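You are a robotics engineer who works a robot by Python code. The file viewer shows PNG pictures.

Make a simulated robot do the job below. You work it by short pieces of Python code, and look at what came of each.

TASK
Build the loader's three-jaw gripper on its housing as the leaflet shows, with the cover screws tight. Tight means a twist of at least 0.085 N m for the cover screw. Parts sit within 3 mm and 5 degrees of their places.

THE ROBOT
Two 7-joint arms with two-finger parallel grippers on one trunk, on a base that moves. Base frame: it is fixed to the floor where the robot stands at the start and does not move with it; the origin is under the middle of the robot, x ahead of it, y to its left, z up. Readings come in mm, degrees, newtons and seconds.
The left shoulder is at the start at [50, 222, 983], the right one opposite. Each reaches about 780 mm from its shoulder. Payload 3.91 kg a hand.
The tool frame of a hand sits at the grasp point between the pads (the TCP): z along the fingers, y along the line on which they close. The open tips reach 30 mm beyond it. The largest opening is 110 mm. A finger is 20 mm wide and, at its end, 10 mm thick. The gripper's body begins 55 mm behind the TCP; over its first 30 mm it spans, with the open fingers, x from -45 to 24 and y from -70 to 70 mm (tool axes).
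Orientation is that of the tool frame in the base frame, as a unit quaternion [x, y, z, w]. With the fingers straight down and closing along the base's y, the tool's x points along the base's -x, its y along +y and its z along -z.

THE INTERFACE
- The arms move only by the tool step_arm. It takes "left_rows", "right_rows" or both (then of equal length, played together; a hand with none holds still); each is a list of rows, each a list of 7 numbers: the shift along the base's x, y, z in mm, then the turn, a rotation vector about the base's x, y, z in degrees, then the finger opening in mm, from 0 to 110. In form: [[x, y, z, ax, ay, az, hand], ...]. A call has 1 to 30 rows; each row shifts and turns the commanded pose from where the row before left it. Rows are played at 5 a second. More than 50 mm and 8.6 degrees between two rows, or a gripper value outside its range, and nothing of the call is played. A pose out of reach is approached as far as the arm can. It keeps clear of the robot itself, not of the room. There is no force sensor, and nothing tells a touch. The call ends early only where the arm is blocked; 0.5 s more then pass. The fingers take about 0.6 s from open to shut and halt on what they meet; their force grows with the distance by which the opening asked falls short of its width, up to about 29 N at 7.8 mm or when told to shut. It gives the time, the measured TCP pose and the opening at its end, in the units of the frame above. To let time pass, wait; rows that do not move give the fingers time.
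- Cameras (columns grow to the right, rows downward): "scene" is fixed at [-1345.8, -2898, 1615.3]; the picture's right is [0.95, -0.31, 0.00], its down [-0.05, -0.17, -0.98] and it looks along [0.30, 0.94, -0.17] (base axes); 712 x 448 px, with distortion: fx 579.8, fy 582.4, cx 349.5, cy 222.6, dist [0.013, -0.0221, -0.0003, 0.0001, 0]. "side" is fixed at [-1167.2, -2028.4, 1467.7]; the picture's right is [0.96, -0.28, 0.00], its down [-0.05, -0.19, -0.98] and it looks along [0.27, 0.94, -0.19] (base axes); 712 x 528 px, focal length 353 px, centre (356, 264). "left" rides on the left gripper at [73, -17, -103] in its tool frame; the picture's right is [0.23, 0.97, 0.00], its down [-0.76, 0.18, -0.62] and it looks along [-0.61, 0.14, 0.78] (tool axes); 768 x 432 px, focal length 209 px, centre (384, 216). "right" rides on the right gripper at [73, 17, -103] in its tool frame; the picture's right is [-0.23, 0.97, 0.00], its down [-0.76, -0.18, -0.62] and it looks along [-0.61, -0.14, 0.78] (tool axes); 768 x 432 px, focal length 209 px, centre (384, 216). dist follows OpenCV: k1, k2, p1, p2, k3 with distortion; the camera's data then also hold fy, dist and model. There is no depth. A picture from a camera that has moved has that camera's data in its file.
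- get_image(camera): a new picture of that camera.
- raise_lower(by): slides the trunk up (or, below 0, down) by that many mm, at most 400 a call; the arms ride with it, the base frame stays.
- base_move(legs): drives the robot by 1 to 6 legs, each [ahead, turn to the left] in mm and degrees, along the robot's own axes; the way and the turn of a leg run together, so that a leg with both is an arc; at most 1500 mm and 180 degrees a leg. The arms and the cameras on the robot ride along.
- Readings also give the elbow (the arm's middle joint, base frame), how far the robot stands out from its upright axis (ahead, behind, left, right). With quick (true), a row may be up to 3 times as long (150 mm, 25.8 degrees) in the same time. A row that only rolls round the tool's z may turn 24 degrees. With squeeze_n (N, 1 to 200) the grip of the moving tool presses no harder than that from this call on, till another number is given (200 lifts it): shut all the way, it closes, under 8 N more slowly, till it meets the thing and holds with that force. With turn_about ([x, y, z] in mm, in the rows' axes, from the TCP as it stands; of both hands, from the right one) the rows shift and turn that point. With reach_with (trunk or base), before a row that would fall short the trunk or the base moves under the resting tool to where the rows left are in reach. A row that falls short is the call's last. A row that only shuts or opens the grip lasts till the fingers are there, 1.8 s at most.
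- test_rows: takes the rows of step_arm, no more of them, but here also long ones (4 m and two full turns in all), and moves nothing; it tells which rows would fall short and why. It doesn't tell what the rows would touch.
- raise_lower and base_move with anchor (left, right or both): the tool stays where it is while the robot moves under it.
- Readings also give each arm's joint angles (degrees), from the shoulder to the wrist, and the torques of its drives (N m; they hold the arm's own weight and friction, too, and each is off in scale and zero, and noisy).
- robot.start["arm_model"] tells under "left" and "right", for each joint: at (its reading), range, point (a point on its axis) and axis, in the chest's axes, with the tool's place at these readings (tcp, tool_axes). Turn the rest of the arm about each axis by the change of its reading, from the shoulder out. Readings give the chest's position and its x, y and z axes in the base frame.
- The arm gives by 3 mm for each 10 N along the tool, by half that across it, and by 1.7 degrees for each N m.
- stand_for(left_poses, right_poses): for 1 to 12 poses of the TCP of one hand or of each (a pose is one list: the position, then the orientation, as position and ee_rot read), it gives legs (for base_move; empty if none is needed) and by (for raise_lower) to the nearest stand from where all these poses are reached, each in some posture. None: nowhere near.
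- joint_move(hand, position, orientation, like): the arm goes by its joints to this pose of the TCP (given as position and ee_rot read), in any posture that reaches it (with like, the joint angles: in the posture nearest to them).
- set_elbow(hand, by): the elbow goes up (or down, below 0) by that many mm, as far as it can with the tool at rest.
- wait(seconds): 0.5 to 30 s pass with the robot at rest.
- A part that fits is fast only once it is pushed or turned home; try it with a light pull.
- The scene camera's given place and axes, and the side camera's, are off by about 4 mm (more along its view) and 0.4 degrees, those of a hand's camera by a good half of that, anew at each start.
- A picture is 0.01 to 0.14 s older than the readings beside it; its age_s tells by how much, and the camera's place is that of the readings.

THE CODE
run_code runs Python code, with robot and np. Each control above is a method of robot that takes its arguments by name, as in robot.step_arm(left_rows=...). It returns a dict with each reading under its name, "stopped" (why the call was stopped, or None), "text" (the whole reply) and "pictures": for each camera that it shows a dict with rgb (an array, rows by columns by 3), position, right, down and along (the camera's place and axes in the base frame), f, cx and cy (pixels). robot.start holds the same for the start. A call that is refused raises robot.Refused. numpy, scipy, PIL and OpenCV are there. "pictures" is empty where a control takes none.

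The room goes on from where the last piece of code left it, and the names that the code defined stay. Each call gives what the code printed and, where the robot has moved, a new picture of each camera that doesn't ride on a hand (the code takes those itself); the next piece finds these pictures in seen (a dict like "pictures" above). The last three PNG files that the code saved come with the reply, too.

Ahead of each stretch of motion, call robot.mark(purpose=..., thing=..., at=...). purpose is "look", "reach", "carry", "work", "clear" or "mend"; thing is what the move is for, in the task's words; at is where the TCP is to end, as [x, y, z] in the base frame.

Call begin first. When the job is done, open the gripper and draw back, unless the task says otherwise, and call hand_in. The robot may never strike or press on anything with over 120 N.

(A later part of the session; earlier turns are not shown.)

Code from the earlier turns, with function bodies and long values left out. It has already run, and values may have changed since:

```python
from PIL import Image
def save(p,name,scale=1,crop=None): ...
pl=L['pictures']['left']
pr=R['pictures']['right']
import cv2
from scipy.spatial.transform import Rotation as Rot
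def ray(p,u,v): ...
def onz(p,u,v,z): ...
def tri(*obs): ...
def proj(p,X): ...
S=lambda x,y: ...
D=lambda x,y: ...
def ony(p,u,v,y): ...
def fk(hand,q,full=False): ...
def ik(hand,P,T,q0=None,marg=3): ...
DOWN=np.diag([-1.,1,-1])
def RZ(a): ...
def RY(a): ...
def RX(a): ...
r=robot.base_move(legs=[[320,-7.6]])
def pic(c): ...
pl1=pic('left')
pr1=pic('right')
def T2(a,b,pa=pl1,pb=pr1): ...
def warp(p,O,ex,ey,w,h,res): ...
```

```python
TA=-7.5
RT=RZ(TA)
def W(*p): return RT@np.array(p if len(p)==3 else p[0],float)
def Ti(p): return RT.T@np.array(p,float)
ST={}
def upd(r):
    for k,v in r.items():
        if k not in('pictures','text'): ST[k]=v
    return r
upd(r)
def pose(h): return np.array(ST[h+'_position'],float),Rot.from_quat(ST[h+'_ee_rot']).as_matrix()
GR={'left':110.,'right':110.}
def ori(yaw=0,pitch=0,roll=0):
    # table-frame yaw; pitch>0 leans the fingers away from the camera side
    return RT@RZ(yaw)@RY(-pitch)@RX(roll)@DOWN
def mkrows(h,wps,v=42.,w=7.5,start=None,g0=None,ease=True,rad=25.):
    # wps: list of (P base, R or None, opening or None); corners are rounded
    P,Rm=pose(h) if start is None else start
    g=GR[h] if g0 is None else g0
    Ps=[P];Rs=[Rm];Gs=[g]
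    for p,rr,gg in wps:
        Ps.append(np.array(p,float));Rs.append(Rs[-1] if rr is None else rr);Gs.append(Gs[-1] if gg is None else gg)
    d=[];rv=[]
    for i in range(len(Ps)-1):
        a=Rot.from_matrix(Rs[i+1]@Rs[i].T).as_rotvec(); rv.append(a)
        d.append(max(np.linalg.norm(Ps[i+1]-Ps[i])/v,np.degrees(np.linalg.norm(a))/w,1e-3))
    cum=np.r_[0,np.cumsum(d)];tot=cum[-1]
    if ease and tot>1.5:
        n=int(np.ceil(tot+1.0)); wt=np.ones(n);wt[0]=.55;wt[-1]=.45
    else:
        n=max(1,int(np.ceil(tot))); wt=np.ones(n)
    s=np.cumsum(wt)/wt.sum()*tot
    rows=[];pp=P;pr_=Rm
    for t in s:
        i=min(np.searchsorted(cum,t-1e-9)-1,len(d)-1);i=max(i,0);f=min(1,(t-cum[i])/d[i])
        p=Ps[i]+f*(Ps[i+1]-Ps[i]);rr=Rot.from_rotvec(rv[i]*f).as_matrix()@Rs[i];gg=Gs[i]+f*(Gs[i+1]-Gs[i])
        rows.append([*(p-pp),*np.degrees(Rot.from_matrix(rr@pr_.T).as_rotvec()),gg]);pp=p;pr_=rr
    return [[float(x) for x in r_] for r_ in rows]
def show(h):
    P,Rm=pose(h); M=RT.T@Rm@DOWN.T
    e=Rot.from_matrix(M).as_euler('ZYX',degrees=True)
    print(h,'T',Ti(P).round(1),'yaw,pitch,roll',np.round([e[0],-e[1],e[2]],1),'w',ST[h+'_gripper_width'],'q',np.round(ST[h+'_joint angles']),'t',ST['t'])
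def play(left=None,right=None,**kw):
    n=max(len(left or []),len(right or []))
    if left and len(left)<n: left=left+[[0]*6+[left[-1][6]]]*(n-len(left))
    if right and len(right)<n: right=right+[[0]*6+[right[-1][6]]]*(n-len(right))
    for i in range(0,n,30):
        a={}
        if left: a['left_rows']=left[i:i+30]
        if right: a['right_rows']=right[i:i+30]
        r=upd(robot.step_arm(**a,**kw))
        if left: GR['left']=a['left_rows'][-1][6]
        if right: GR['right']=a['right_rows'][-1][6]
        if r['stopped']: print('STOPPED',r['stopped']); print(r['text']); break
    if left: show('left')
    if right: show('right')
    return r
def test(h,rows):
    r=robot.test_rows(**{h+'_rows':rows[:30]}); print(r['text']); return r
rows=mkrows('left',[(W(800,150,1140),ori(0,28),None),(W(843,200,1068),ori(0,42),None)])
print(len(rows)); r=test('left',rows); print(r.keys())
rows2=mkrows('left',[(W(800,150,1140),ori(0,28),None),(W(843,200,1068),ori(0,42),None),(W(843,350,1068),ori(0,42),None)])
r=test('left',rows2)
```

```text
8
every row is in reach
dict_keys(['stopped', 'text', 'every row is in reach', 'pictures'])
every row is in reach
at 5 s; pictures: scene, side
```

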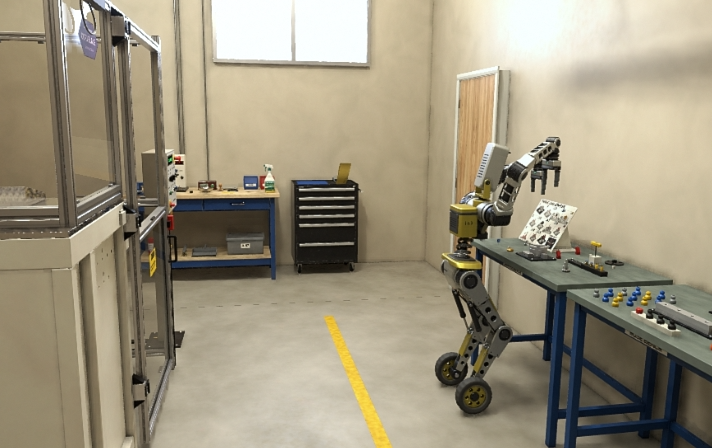

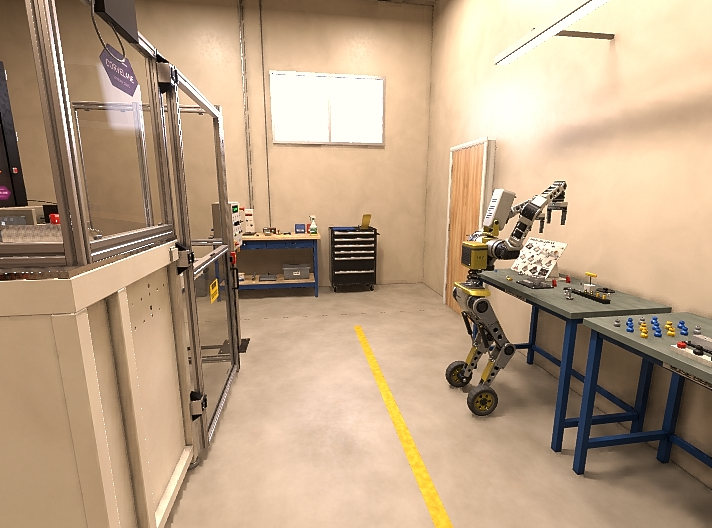

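```python
robot.mark(purpose='look',thing='the leaflet',at=list(W(843,155,1072)))
play(left=mkrows('left',[(W(800,130,1140),ori(0,28),None),(W(843,155,1072),ori(0,42),None)]))
def avgpic(c,n=4):
    ps=[pic(c) for i in range(n)]
    p=dict(ps[-1]); p['rgb']=np.mean([q['rgb'] for q in ps],0).round().astype(np.uint8); return p
la=avgpic('left')
save(la,'l.png',2)
up=np.array([0.5,0,0.866])
def leaf(p,name,y0=480,w=440,res=0.3,top=320,h=330):
    O=W(np.array([818,y0,866])+up*top)
    Image.fromarray(warp(p,O,W(0,-1,0),-W(up),w,h,res)).save(name)
leaf(la,'a.png')
```

```text
left T [ 841.9  154.3 1072.8] yaw,pitch,roll [ 0.  42.  -0.1] w 109.9 q [ 117.   38. -105.  109. -110.   72. -104.] t 6.5
at 7 s; pictures: scene, side, l.png, a.png
```

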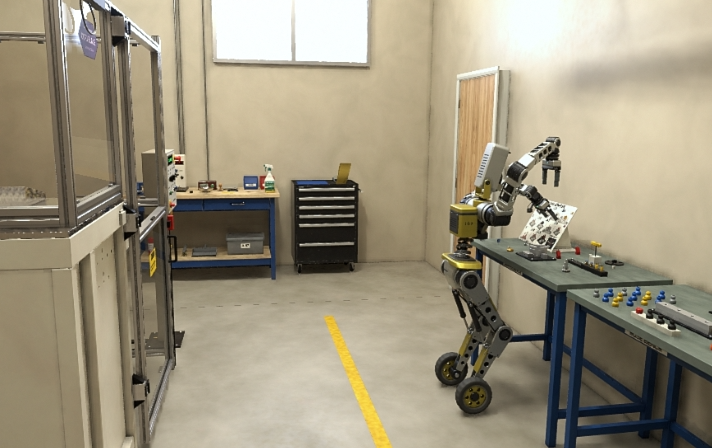

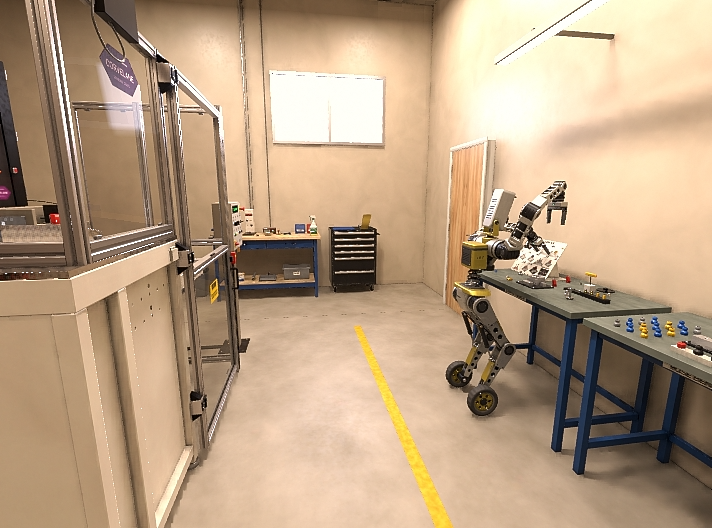

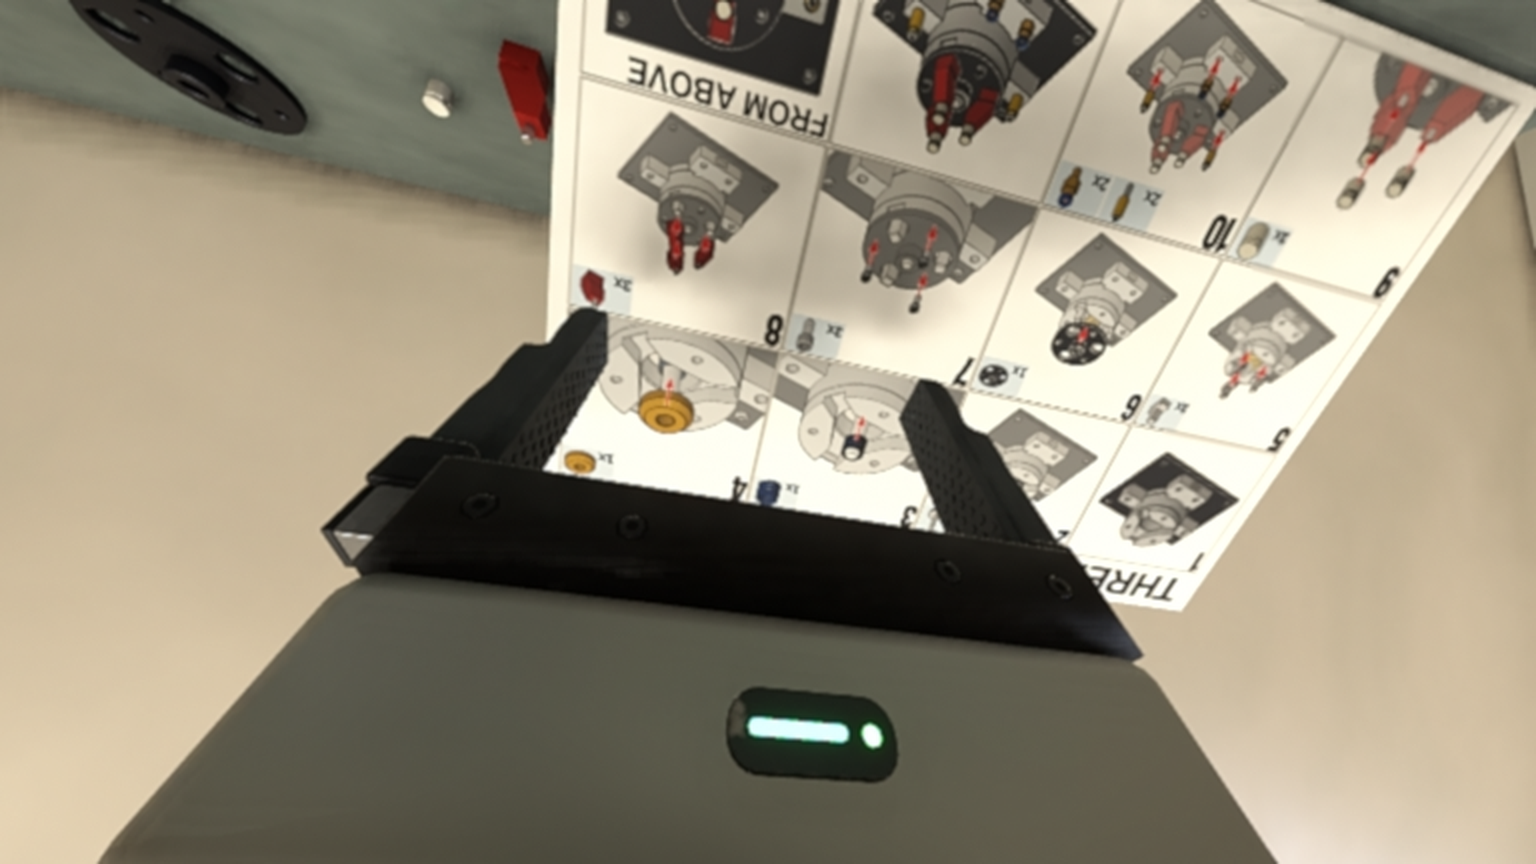

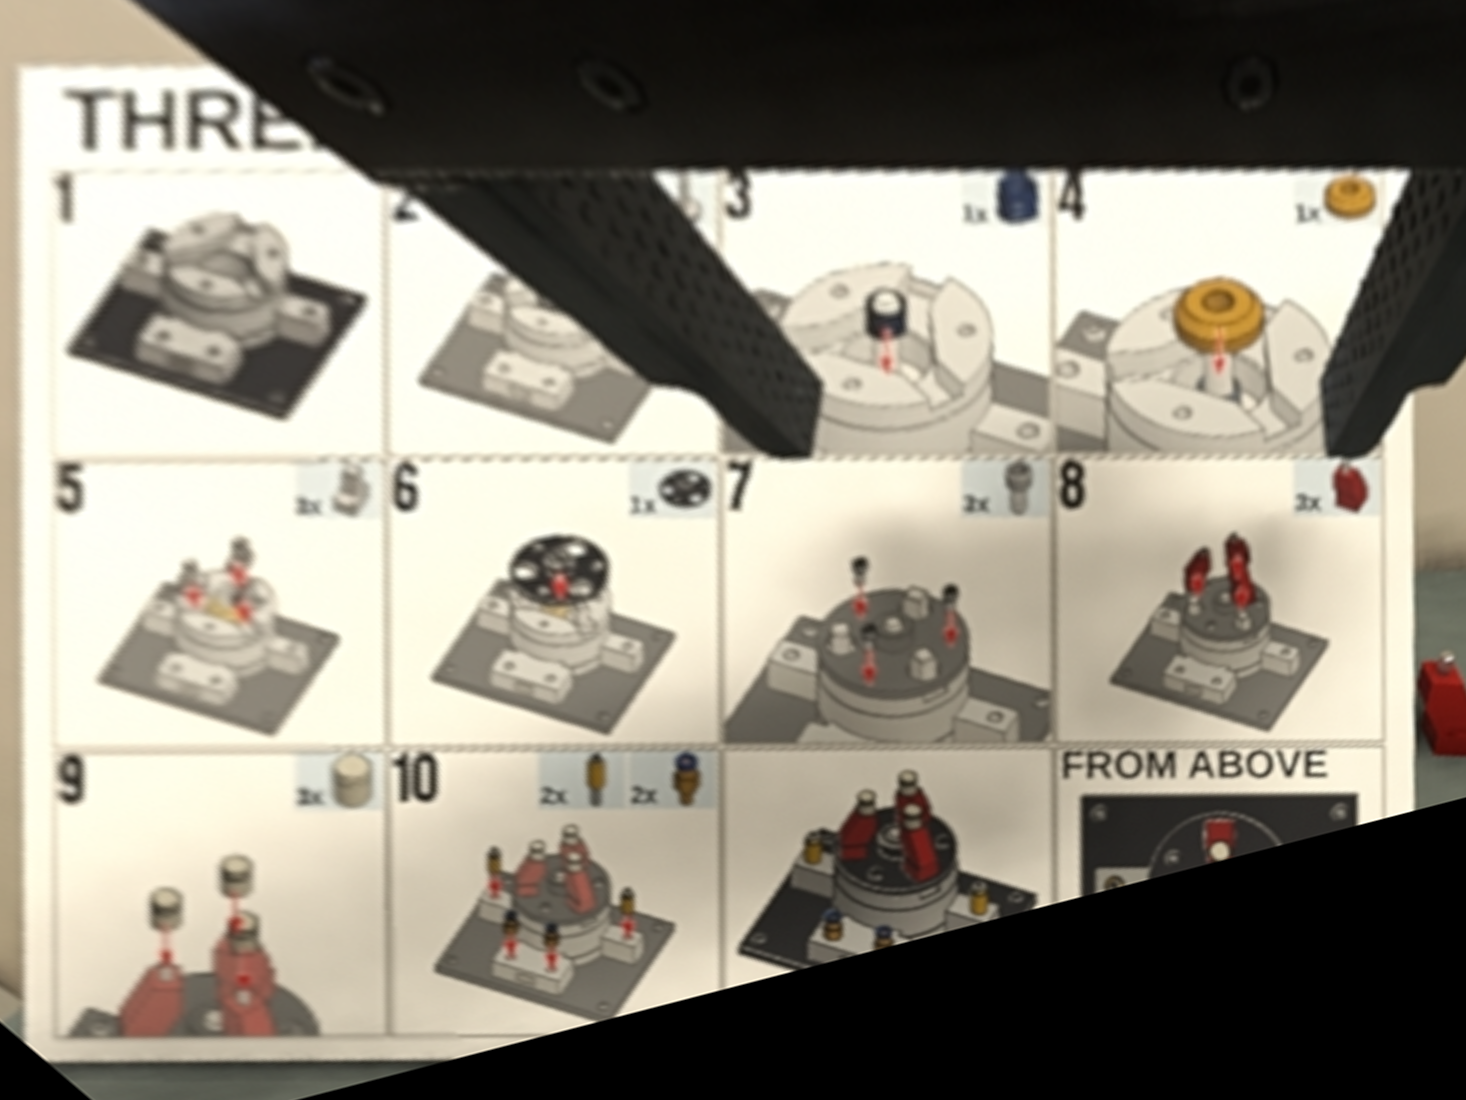

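```python
la=avgpic('left',10)
def leafz(p,name,x0,y0,x1,y1,res=0.12):
    # box in the px of the 0.3 mm/px sheet view
    O=W(np.array([818,480-x0*.3,866])+up*(320-y0*.3))
    Image.fromarray(warp(p,O,W(0,-1,0),-W(up),(x1-x0)*.3,(y1-y0)*.3,res)).save(name)
leafz(la,'a.png',720,160,1400,460,0.14)
leafz(la,'b.png',720,450,1400,900,0.14)
leafz(la,'c.png',390,740,1070,1040,0.14)
print(Ti(onz(la,520/2,50/2,860)),Ti(onz(pl1,671/2,380/2,860)))
```

```text
[951.22 -10.8  860.  ] [963.61  -6.48 860.  ]
at 7 s; pictures: a.png, b.png, c.png
```

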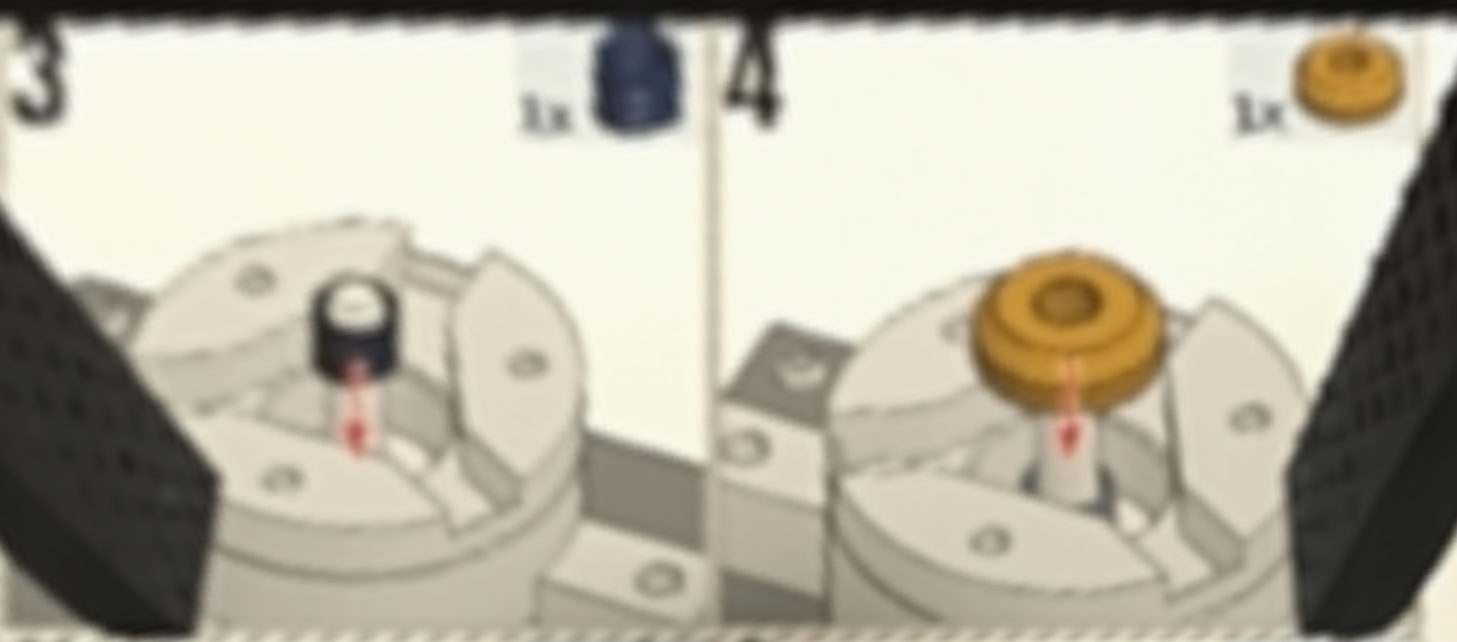

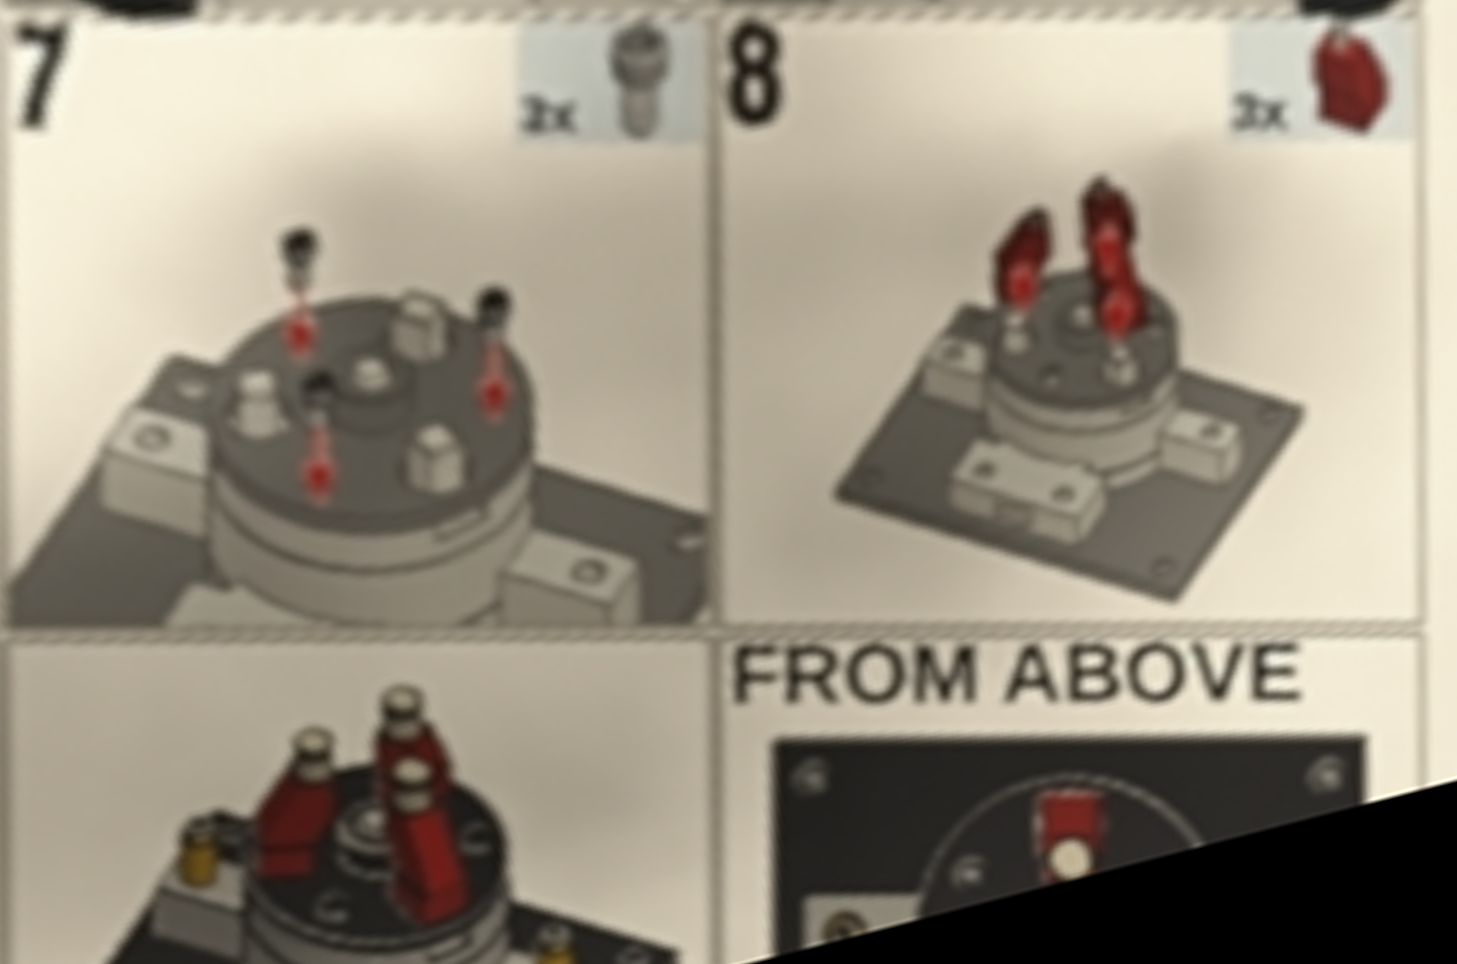

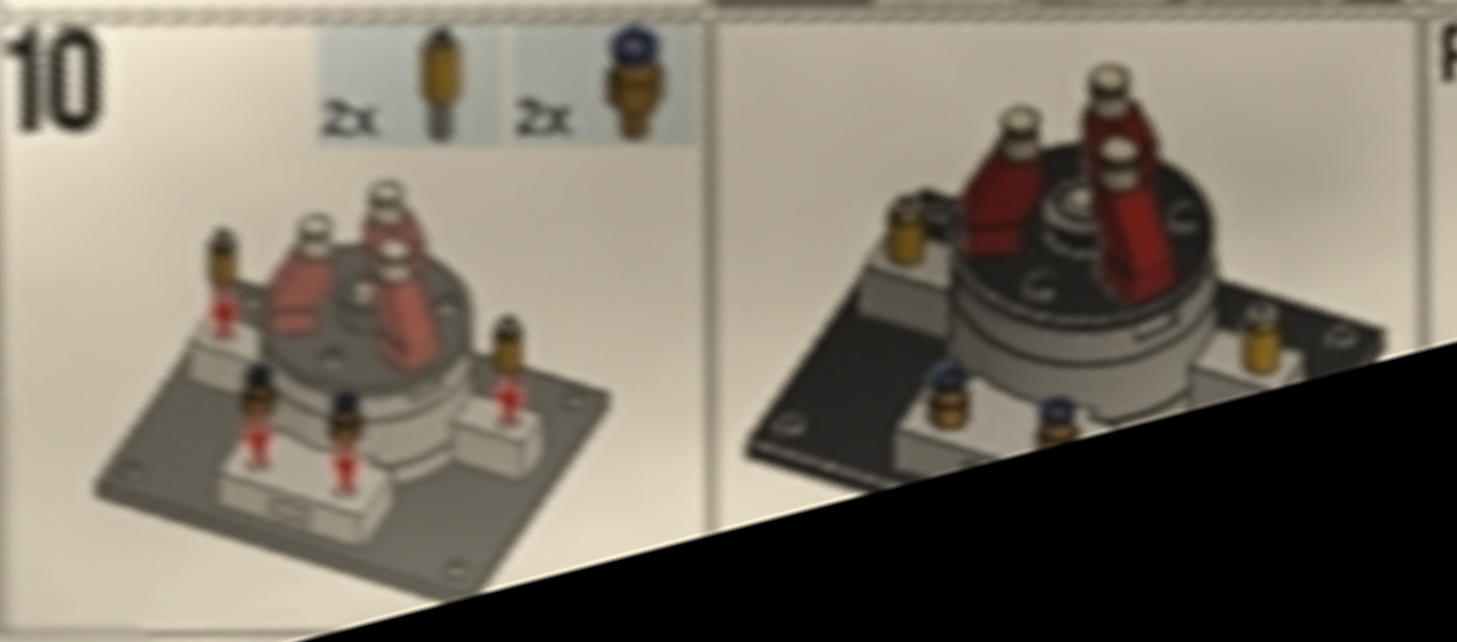

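```python
n=np.array([-0.866,0,0.5])
for a,b in [((762,487),(666,412)),((860,503),(854,447)),((1066,491),(1279,440))]:
    X,e=T2(a,b,pl1,la); print(Ti(X),e,(Ti(X)-[818,0,866])@n)
robot.mark(purpose='look',thing='the leaflet',at=list(W(856,358,1066)))
play(left=mkrows('left',[(W(856,358,1066),ori(0,42),None)]))
lb=avgpic('left',10)
leaf(lb,'a.png')
leafz(lb,'b.png',50,160,730,750,0.16)
leafz(lb,'c.png',50,450,390,750,0.08)
```

```text
[ 932.53  114.47 1060.88] [0.0, 0.0] -1.7448316395785213
[ 932.06  215.15 1061.2 ] [0.1, 0.1] -1.17596803115282
[ 905.06  459.96 1016.72] [0.3, 0.3] -0.028785281736773527
left T [ 857.2  357.2 1065.6] yaw,pitch,roll [ 0.1 41.9 -0. ] w 109.9 q [ 117.   67. -107.  104. -105.   62. -138.] t 8.2
at 8 s; pictures: scene, side, a.png, b.png, c.png
```

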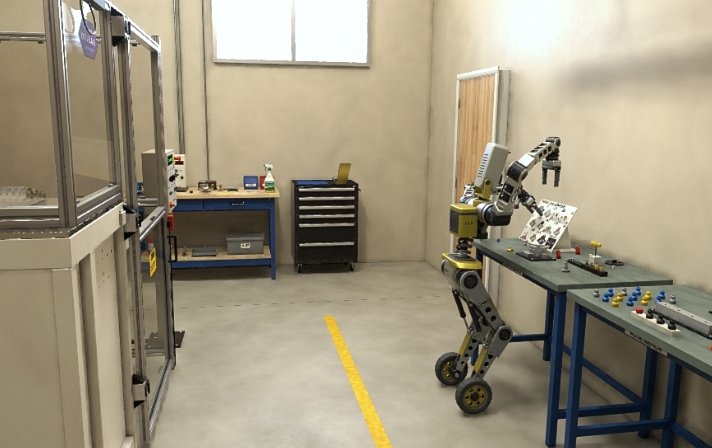

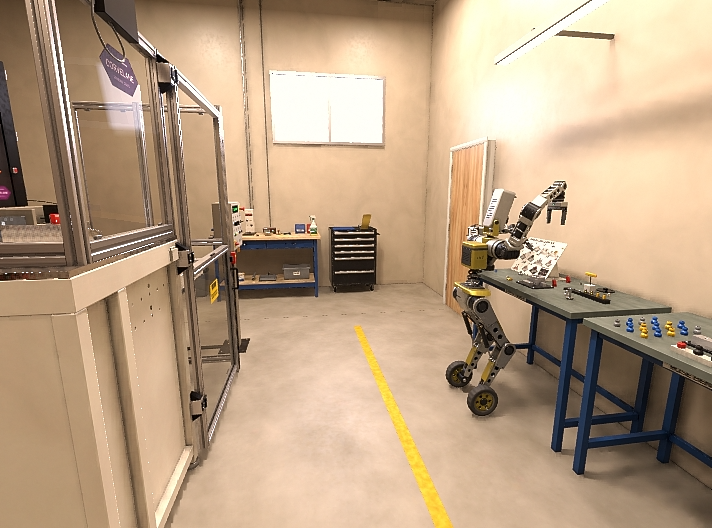

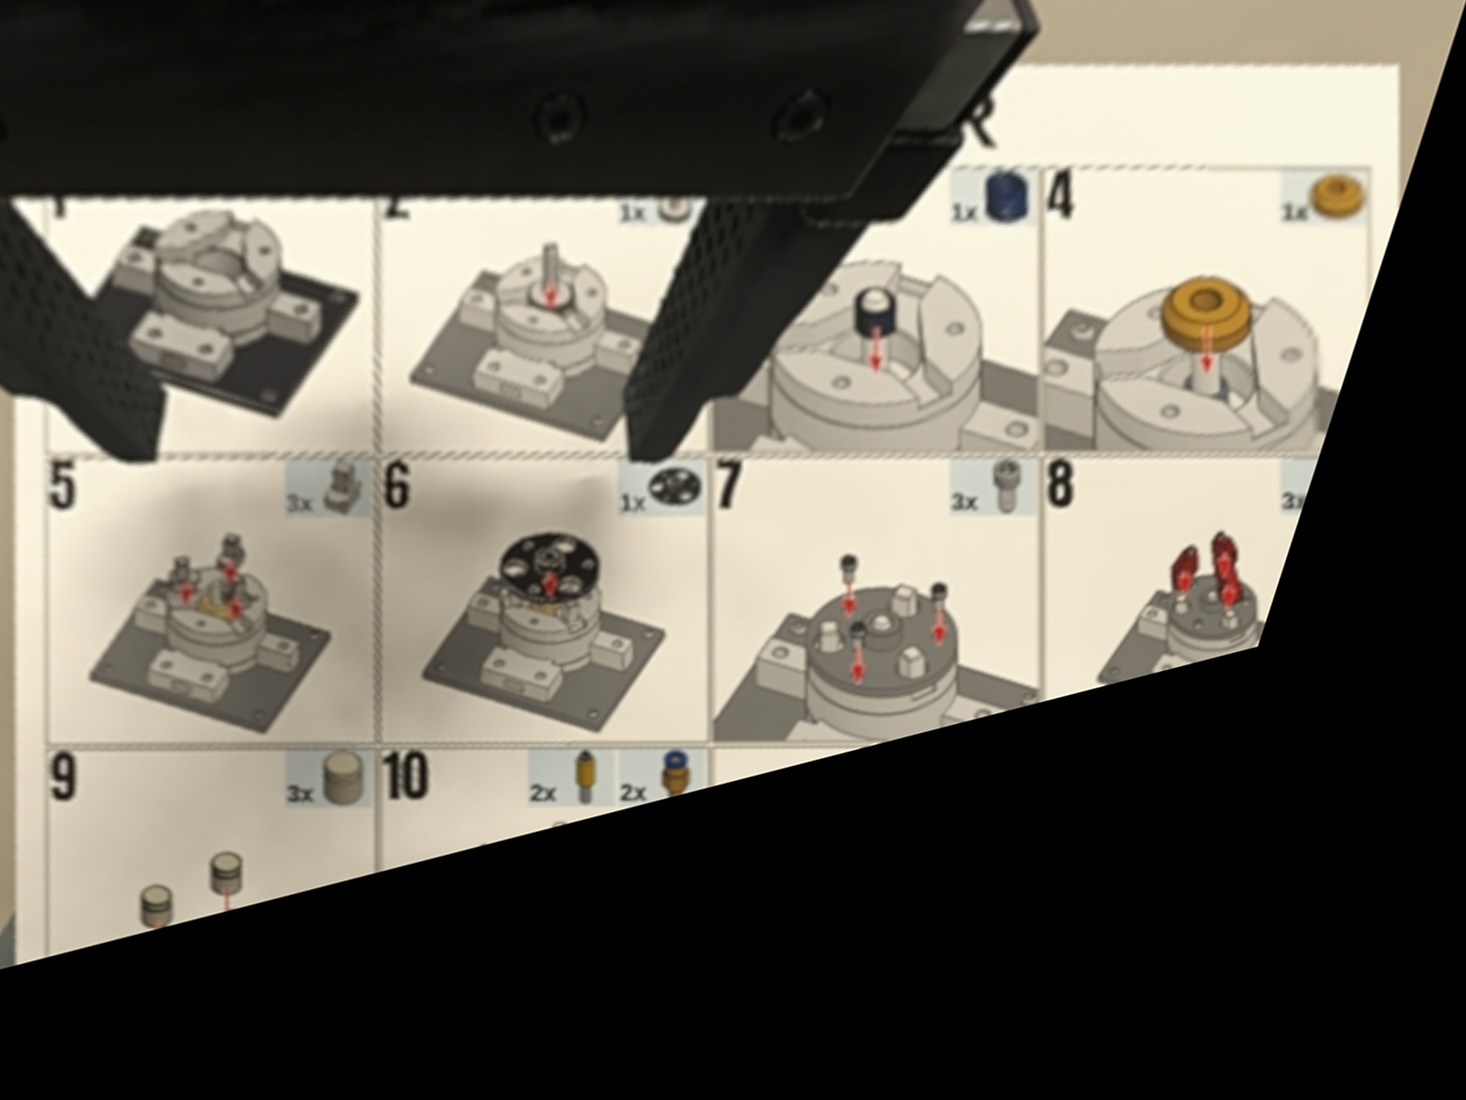

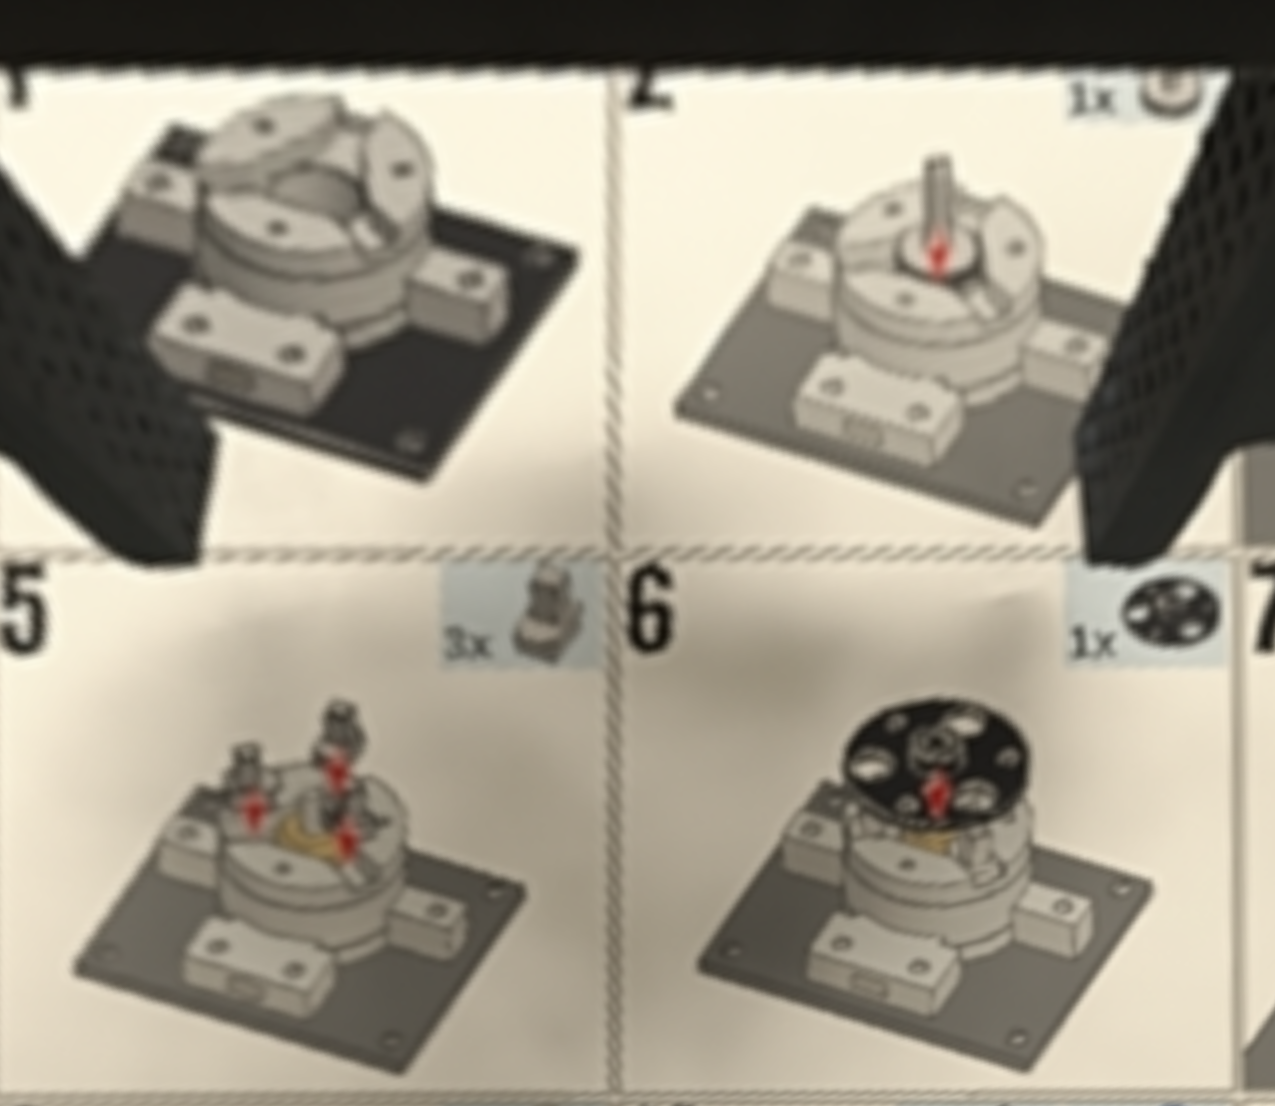

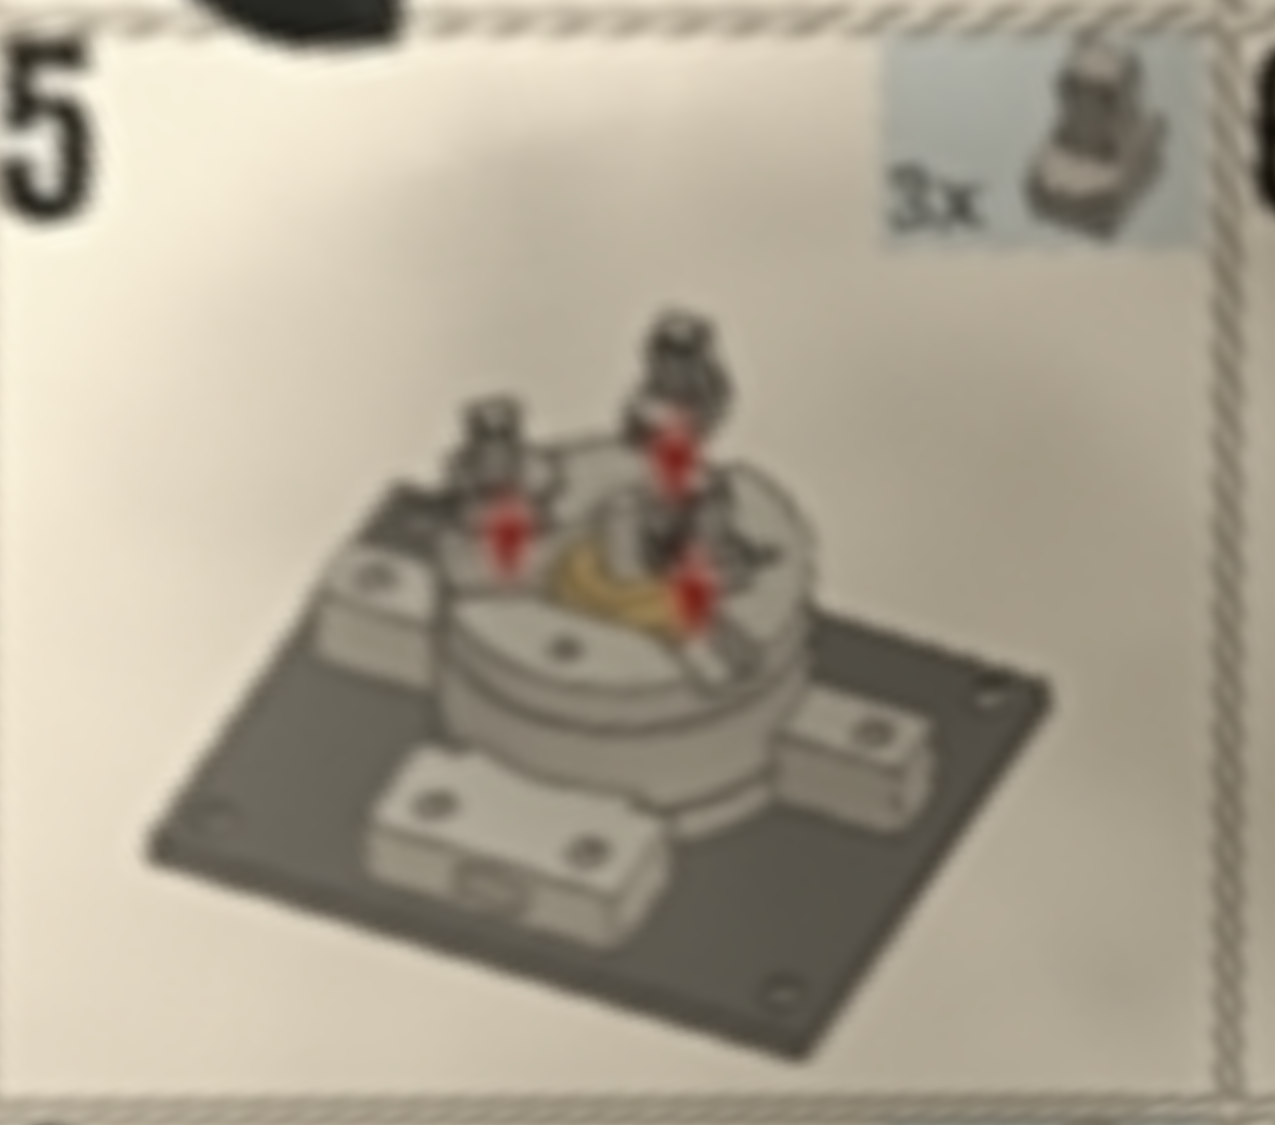

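```python
from PIL import ImageDraw
def camtool(h,p,P=None,Rm=None):
    if P is None: P,Rm=pose(h)
    C=np.stack([p['right'],p['down'],p['along']],1)
    return Rm.T@(p['position']-P),Rm.T@C
pr1b=avgpic('right',8)
for h,p in(('left',lb),('right',pr1b)):
    t,C=camtool(h,p); print(h,t,'\n',np.round(C.T,4).tolist())
def overlay(p,pts,name,crop,scale,col=(255,0,0),gamma=1.0,lines=()):
    a=(255*(p['rgb']/255.)**gamma).astype(np.uint8)
    im=Image.fromarray(a).crop(crop); im=im.resize((im.width*scale,im.height*scale),Image.BICUBIC)
    d=ImageDraw.Draw(im)
    f=lambda uv:((uv[0]-crop[0])*scale,(uv[1]-crop[1])*scale)
    for X in pts:
        u,v=f(proj(p,X)); d.line([u-4,v,u+4,v],fill=col); d.line([u,v-4,u,v+4],fill=col)
    for ln in lines:
        d.line([f(q) for q in proj(p,np.array(ln))],fill=(0,255,0))
    im.save(name)
for h,p,nm in(('left',pl1,'a.png'),('right',pr1b,'b.png')):
    P,Rm=pose(h); pp=dict(p)
    if h=='left': pp=dict(lb); pp['rgb']=pl1['rgb']
    pts=[P+Rm@np.array([x,s*y,z]) for x in(-10,10) for s in(-1,1) for y in(55,65) for z in (30,0)]
    overlay(pp,pts,nm,(210,130,560,290),4,gamma=0.6)
```

```text
left [  73.53  -15.67 -102.98] 
 [[0.2255, 0.9742, 0.0009], [-0.7616, 0.1769, -0.6233], [-0.6074, 0.1399, 0.782]]
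right [  74.81   18.61 -102.35] 
 [[-0.2255, 0.9742, -0.0017], [-0.7621, -0.1776, -0.6227], [-0.6069, -0.1391, 0.7825]]
at 8 s; pictures: a.png, b.png
```

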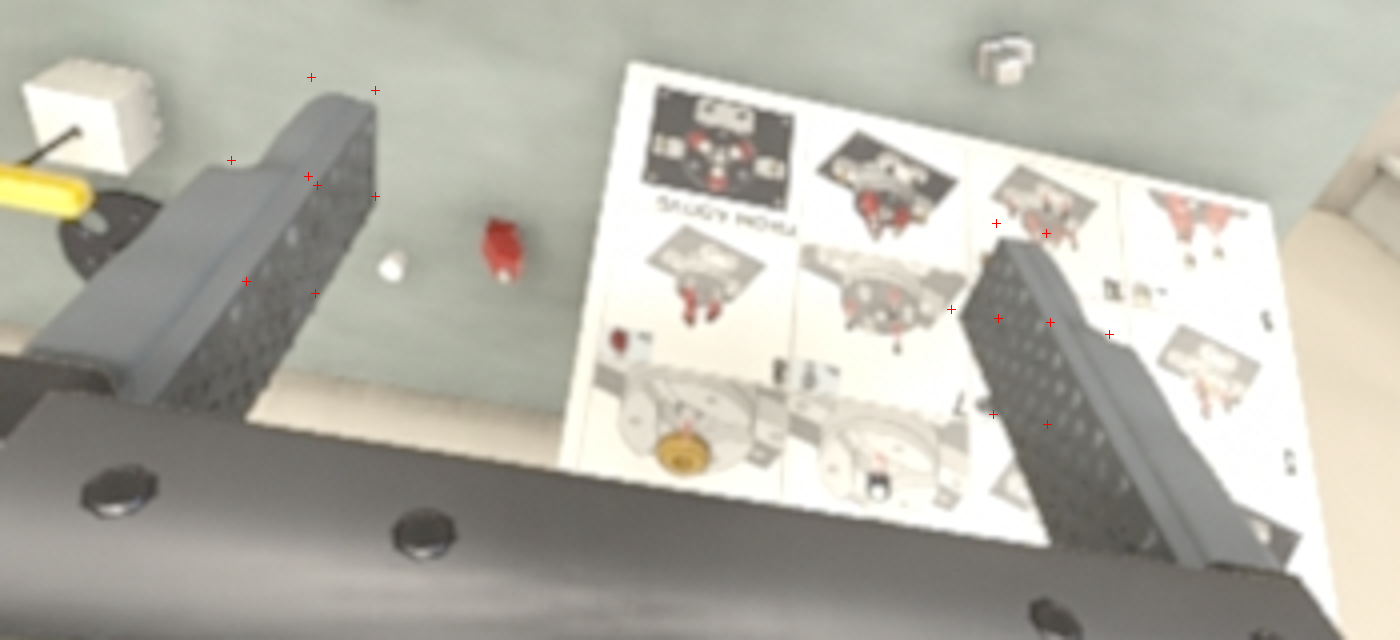

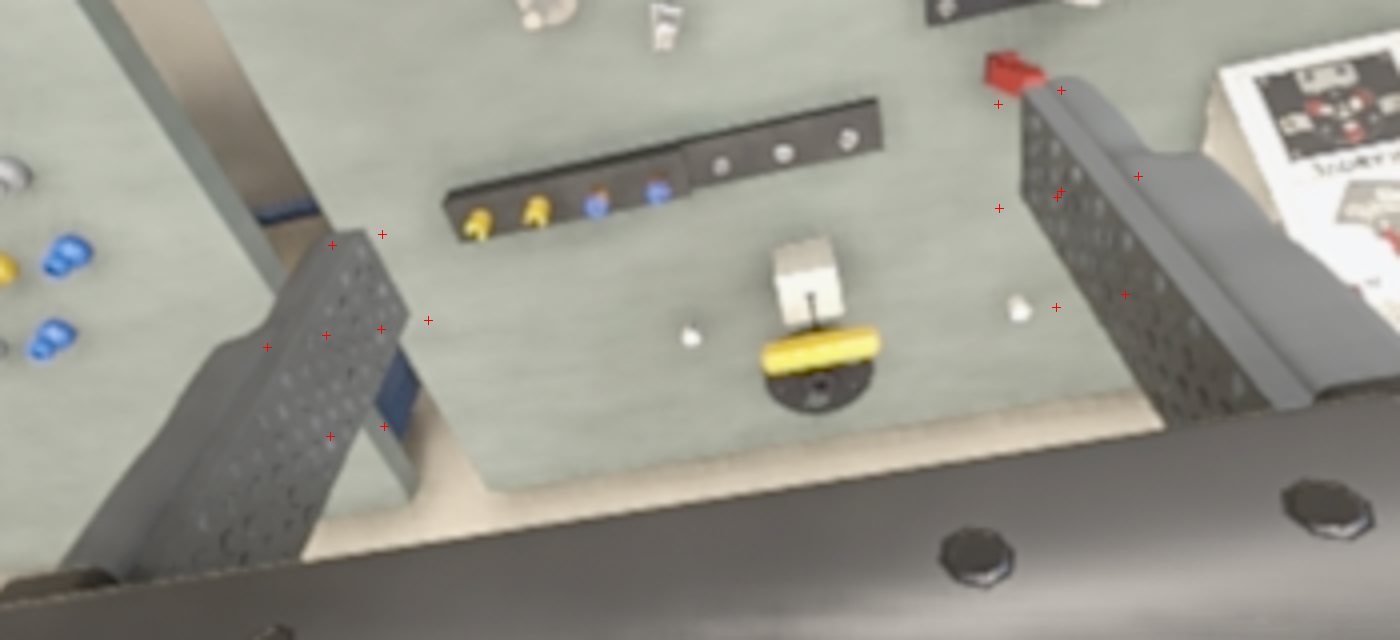

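```python
for i in range(2):
    upd(robot.wait(seconds=0.5))
    for h in('left','right'):
        p=pic(h); t,C=camtool(h,p); print(h,ST[h+'_position'],ST[h+'_ee_rot'],p['position'],t, ST['robot x, y, heading'],ST['chest position'])
def grid(p,crops,name,scale=10,gamma=0.7,pts=None,cols=4):
    ims=[]
    for k,(u,v,r_) in enumerate(crops):
        q=p[k] if isinstance(p,list) else p
        a=(255*(q['rgb']/255.)**gamma).astype(np.uint8)
        u0,v0=int(u-r_),int(v-r_)
        im=Image.fromarray(a).crop((u0,v0,u0+2*r_,v0+2*r_)).resize((2*r_*scale,)*2,Image.BICUBIC)
        d=ImageDraw.Draw(im)
        for x in range(u0,u0+2*r_):
            if x%5==0: d.line([(x-u0)*scale,0,(x-u0)*scale,6],fill=(255,0,0)); 
            if x%10==0: d.text(((x-u0)*scale+2,6),str(x),fill=(255,0,0))
        for y in range(v0,v0+2*r_):
            if y%5==0: d.line([0,(y-v0)*scale,6,(y-v0)*scale],fill=(255,0,0)); 
            if y%10==0: d.text((8,(y-v0)*scale-4),str(y),fill=(255,0,0))
        print(k,'origin',u0,v0)
        ims.append(im)
    w=max(i.width for i in ims); rows=(len(ims)+cols-1)//cols
    out=Image.new('RGB',(w*min(cols,len(ims)),w*rows))
    for k,im in enumerate(ims): out.paste(im,((k%cols)*w,(k//cols)*w))
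    out.save(name)
grid([lb,lb,pr1b,pr1b],[(300,170,25),(460,200,25),(302,200,25),(470,165,25)],'a.png',scale=12,cols=2)
```

```text
left [896.4, 242.2, 1065.6] [0.06, 0.932, -0.023, 0.357] [ 771.5  241.9 1092.6] [  74.1   -16.32 -102.82] [314.0, -20.2, -7.4] [315.1, -20.2, 1122.9]
right [566.8, -337.0, 1324.6] [0.065, 0.998, 0.0, 0.001] [ 494.9 -308.4 1426.7] [  74.8    19.05 -102.25] [314.0, -20.2, -7.4] [315.1, -20.2, 1122.9]
left [896.4, 242.0, 1065.8] [0.06, 0.932, -0.023, 0.357] [ 771.5  241.8 1092.7] [  74.18  -16.22 -102.75] [314.0, -20.2, -7.4] [315.1, -20.2, 1122.9]
right [566.8, -337.0, 1324.6] [0.065, 0.998, 0.0, 0.001] [ 495.  -308.4 1426.7] [  74.7    19.06 -102.25] [314.0, -20.2, -7.4] [315.1, -20.2, 1122.9]
0 origin 275 145
1 origin 435 175
2 origin 277 175
3 origin 445 140
at 9 s; pictures: scene, side, a.png
```

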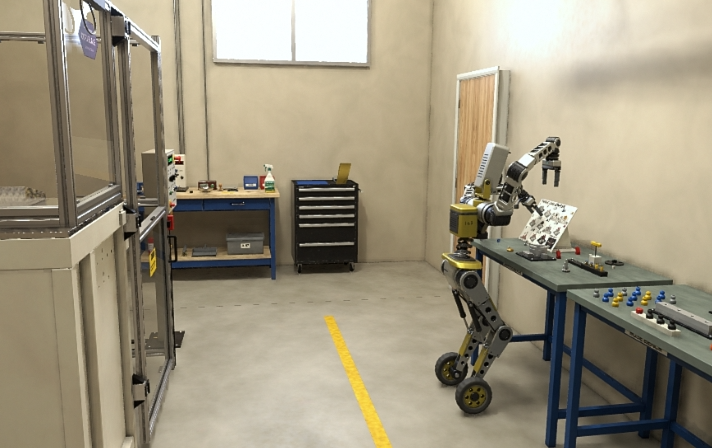

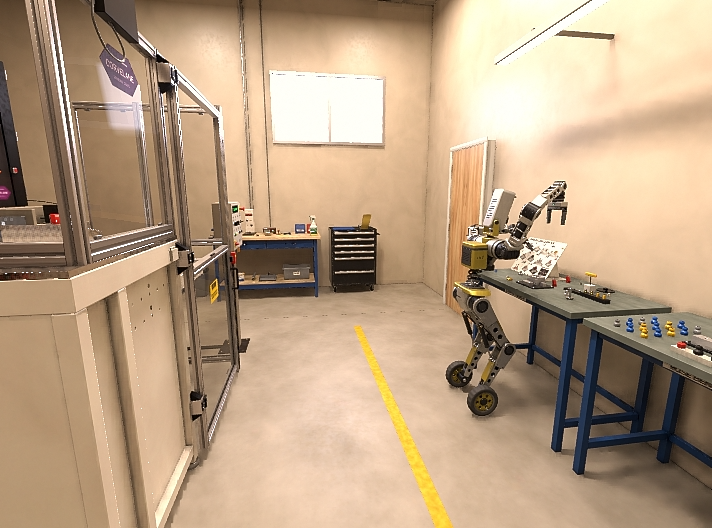

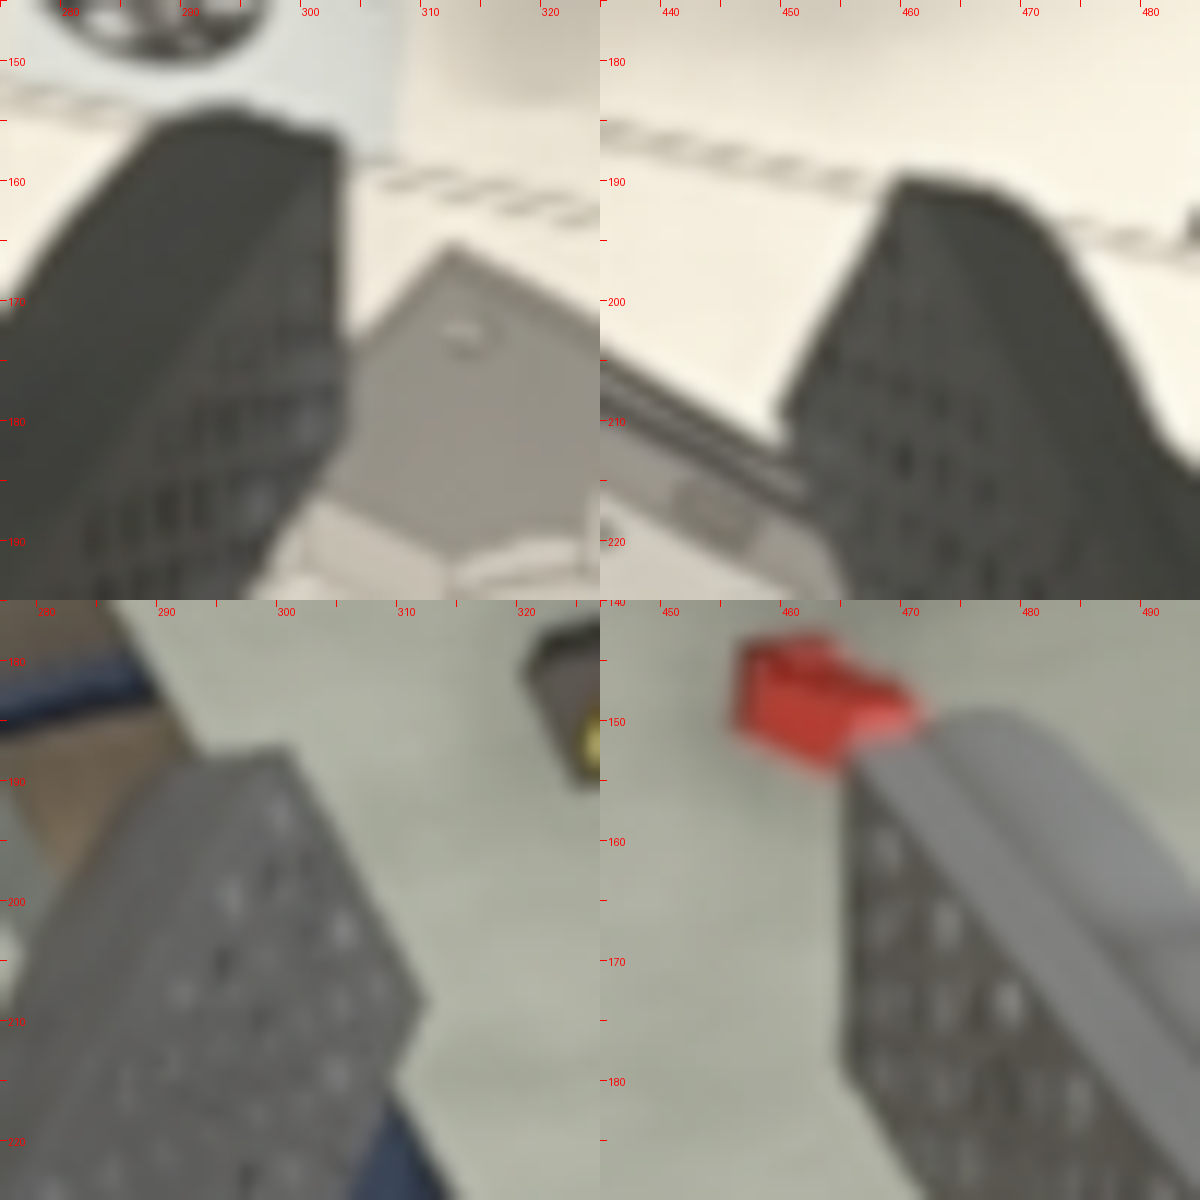

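```python
def warp(p,O,ex,ey,w,h,res):
    u,v=np.meshgrid(np.arange(int(w/res))+.5,np.arange(int(h/res))+.5)
    X=np.array(O)+u[...,None]*res*np.array(ex)+v[...,None]*res*np.array(ey)
    uv=(proj(p,X.reshape(-1,3)).reshape(u.shape+(2,))-.5).astype(np.float32)
    return cv2.remap(p['rgb'].astype(np.uint8),uv[...,0],uv[...,1],cv2.INTER_CUBIC)
PIC={}
for nm,p,h in(('pl',pl,'left'),('pr',pr,'right'),('pl1',pl1,'left'),('pr1',pr1b,'right'),('la',la,'left'),('lb',lb,'left')):
    p['hand']=h; PIC[nm]=p
def snap(h,name,n=6):
    p=avgpic(h,n); p['hand']=h; p['tcp']=pose(h); p['w']=ST[h+'_gripper_width']; PIC[name]=p
    print(name,'cam in tool',camtool(h,p)[0]); return p
print('piston',Ti(onz(pr1b,692/2,257/2,868)),'spring',Ti(T2((1100,195),(1436,40))[0]))
rr=mkrows('right',[(W(650,-345,1150),ori(-15),80),(W(668,-370,1010),ori(-25),50)])
ll=mkrows('left',[(W(740,375,1045),ori(10,20),80),(W(638,387,975),ori(20),50)])
print(robot.test_rows(left_rows=ll)['text'],robot.test_rows(right_rows=rr)['text'])
robot.mark(purpose='reach',thing='the piston (right hand) and the spring (left hand)',at=list(W(668,-370,1010)))
play(left=ll,right=rr)
save(snap('left','l_spring'),'l.png',2); save(snap('right','r_piston'),'r.png',2)
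```

```text
piston [ 664.05 -371.48  868.  ] spring [638.55 386.96 881.77]
every row is in reach every row is in reach
left T [637.4 387.6 974.2] yaw,pitch,roll [19.9  0.1  0.2] w 49.8 q [ 116.   88. -108.  124.  -85.   96. -124.] t 11.6
right T [ 666.9 -369.8 1008.8] yaw,pitch,roll [-25.3  -0.3   0. ] w 50.0 q [  -7.  115.    6.  114.  -68.   79. -130.] t 11.6
l_spring cam in tool [  72.4   -18.04 -103.84]
r_piston cam in tool [  74.33   18.77 -103.06]
at 12 s; pictures: scene, side, l.png, r.png
```

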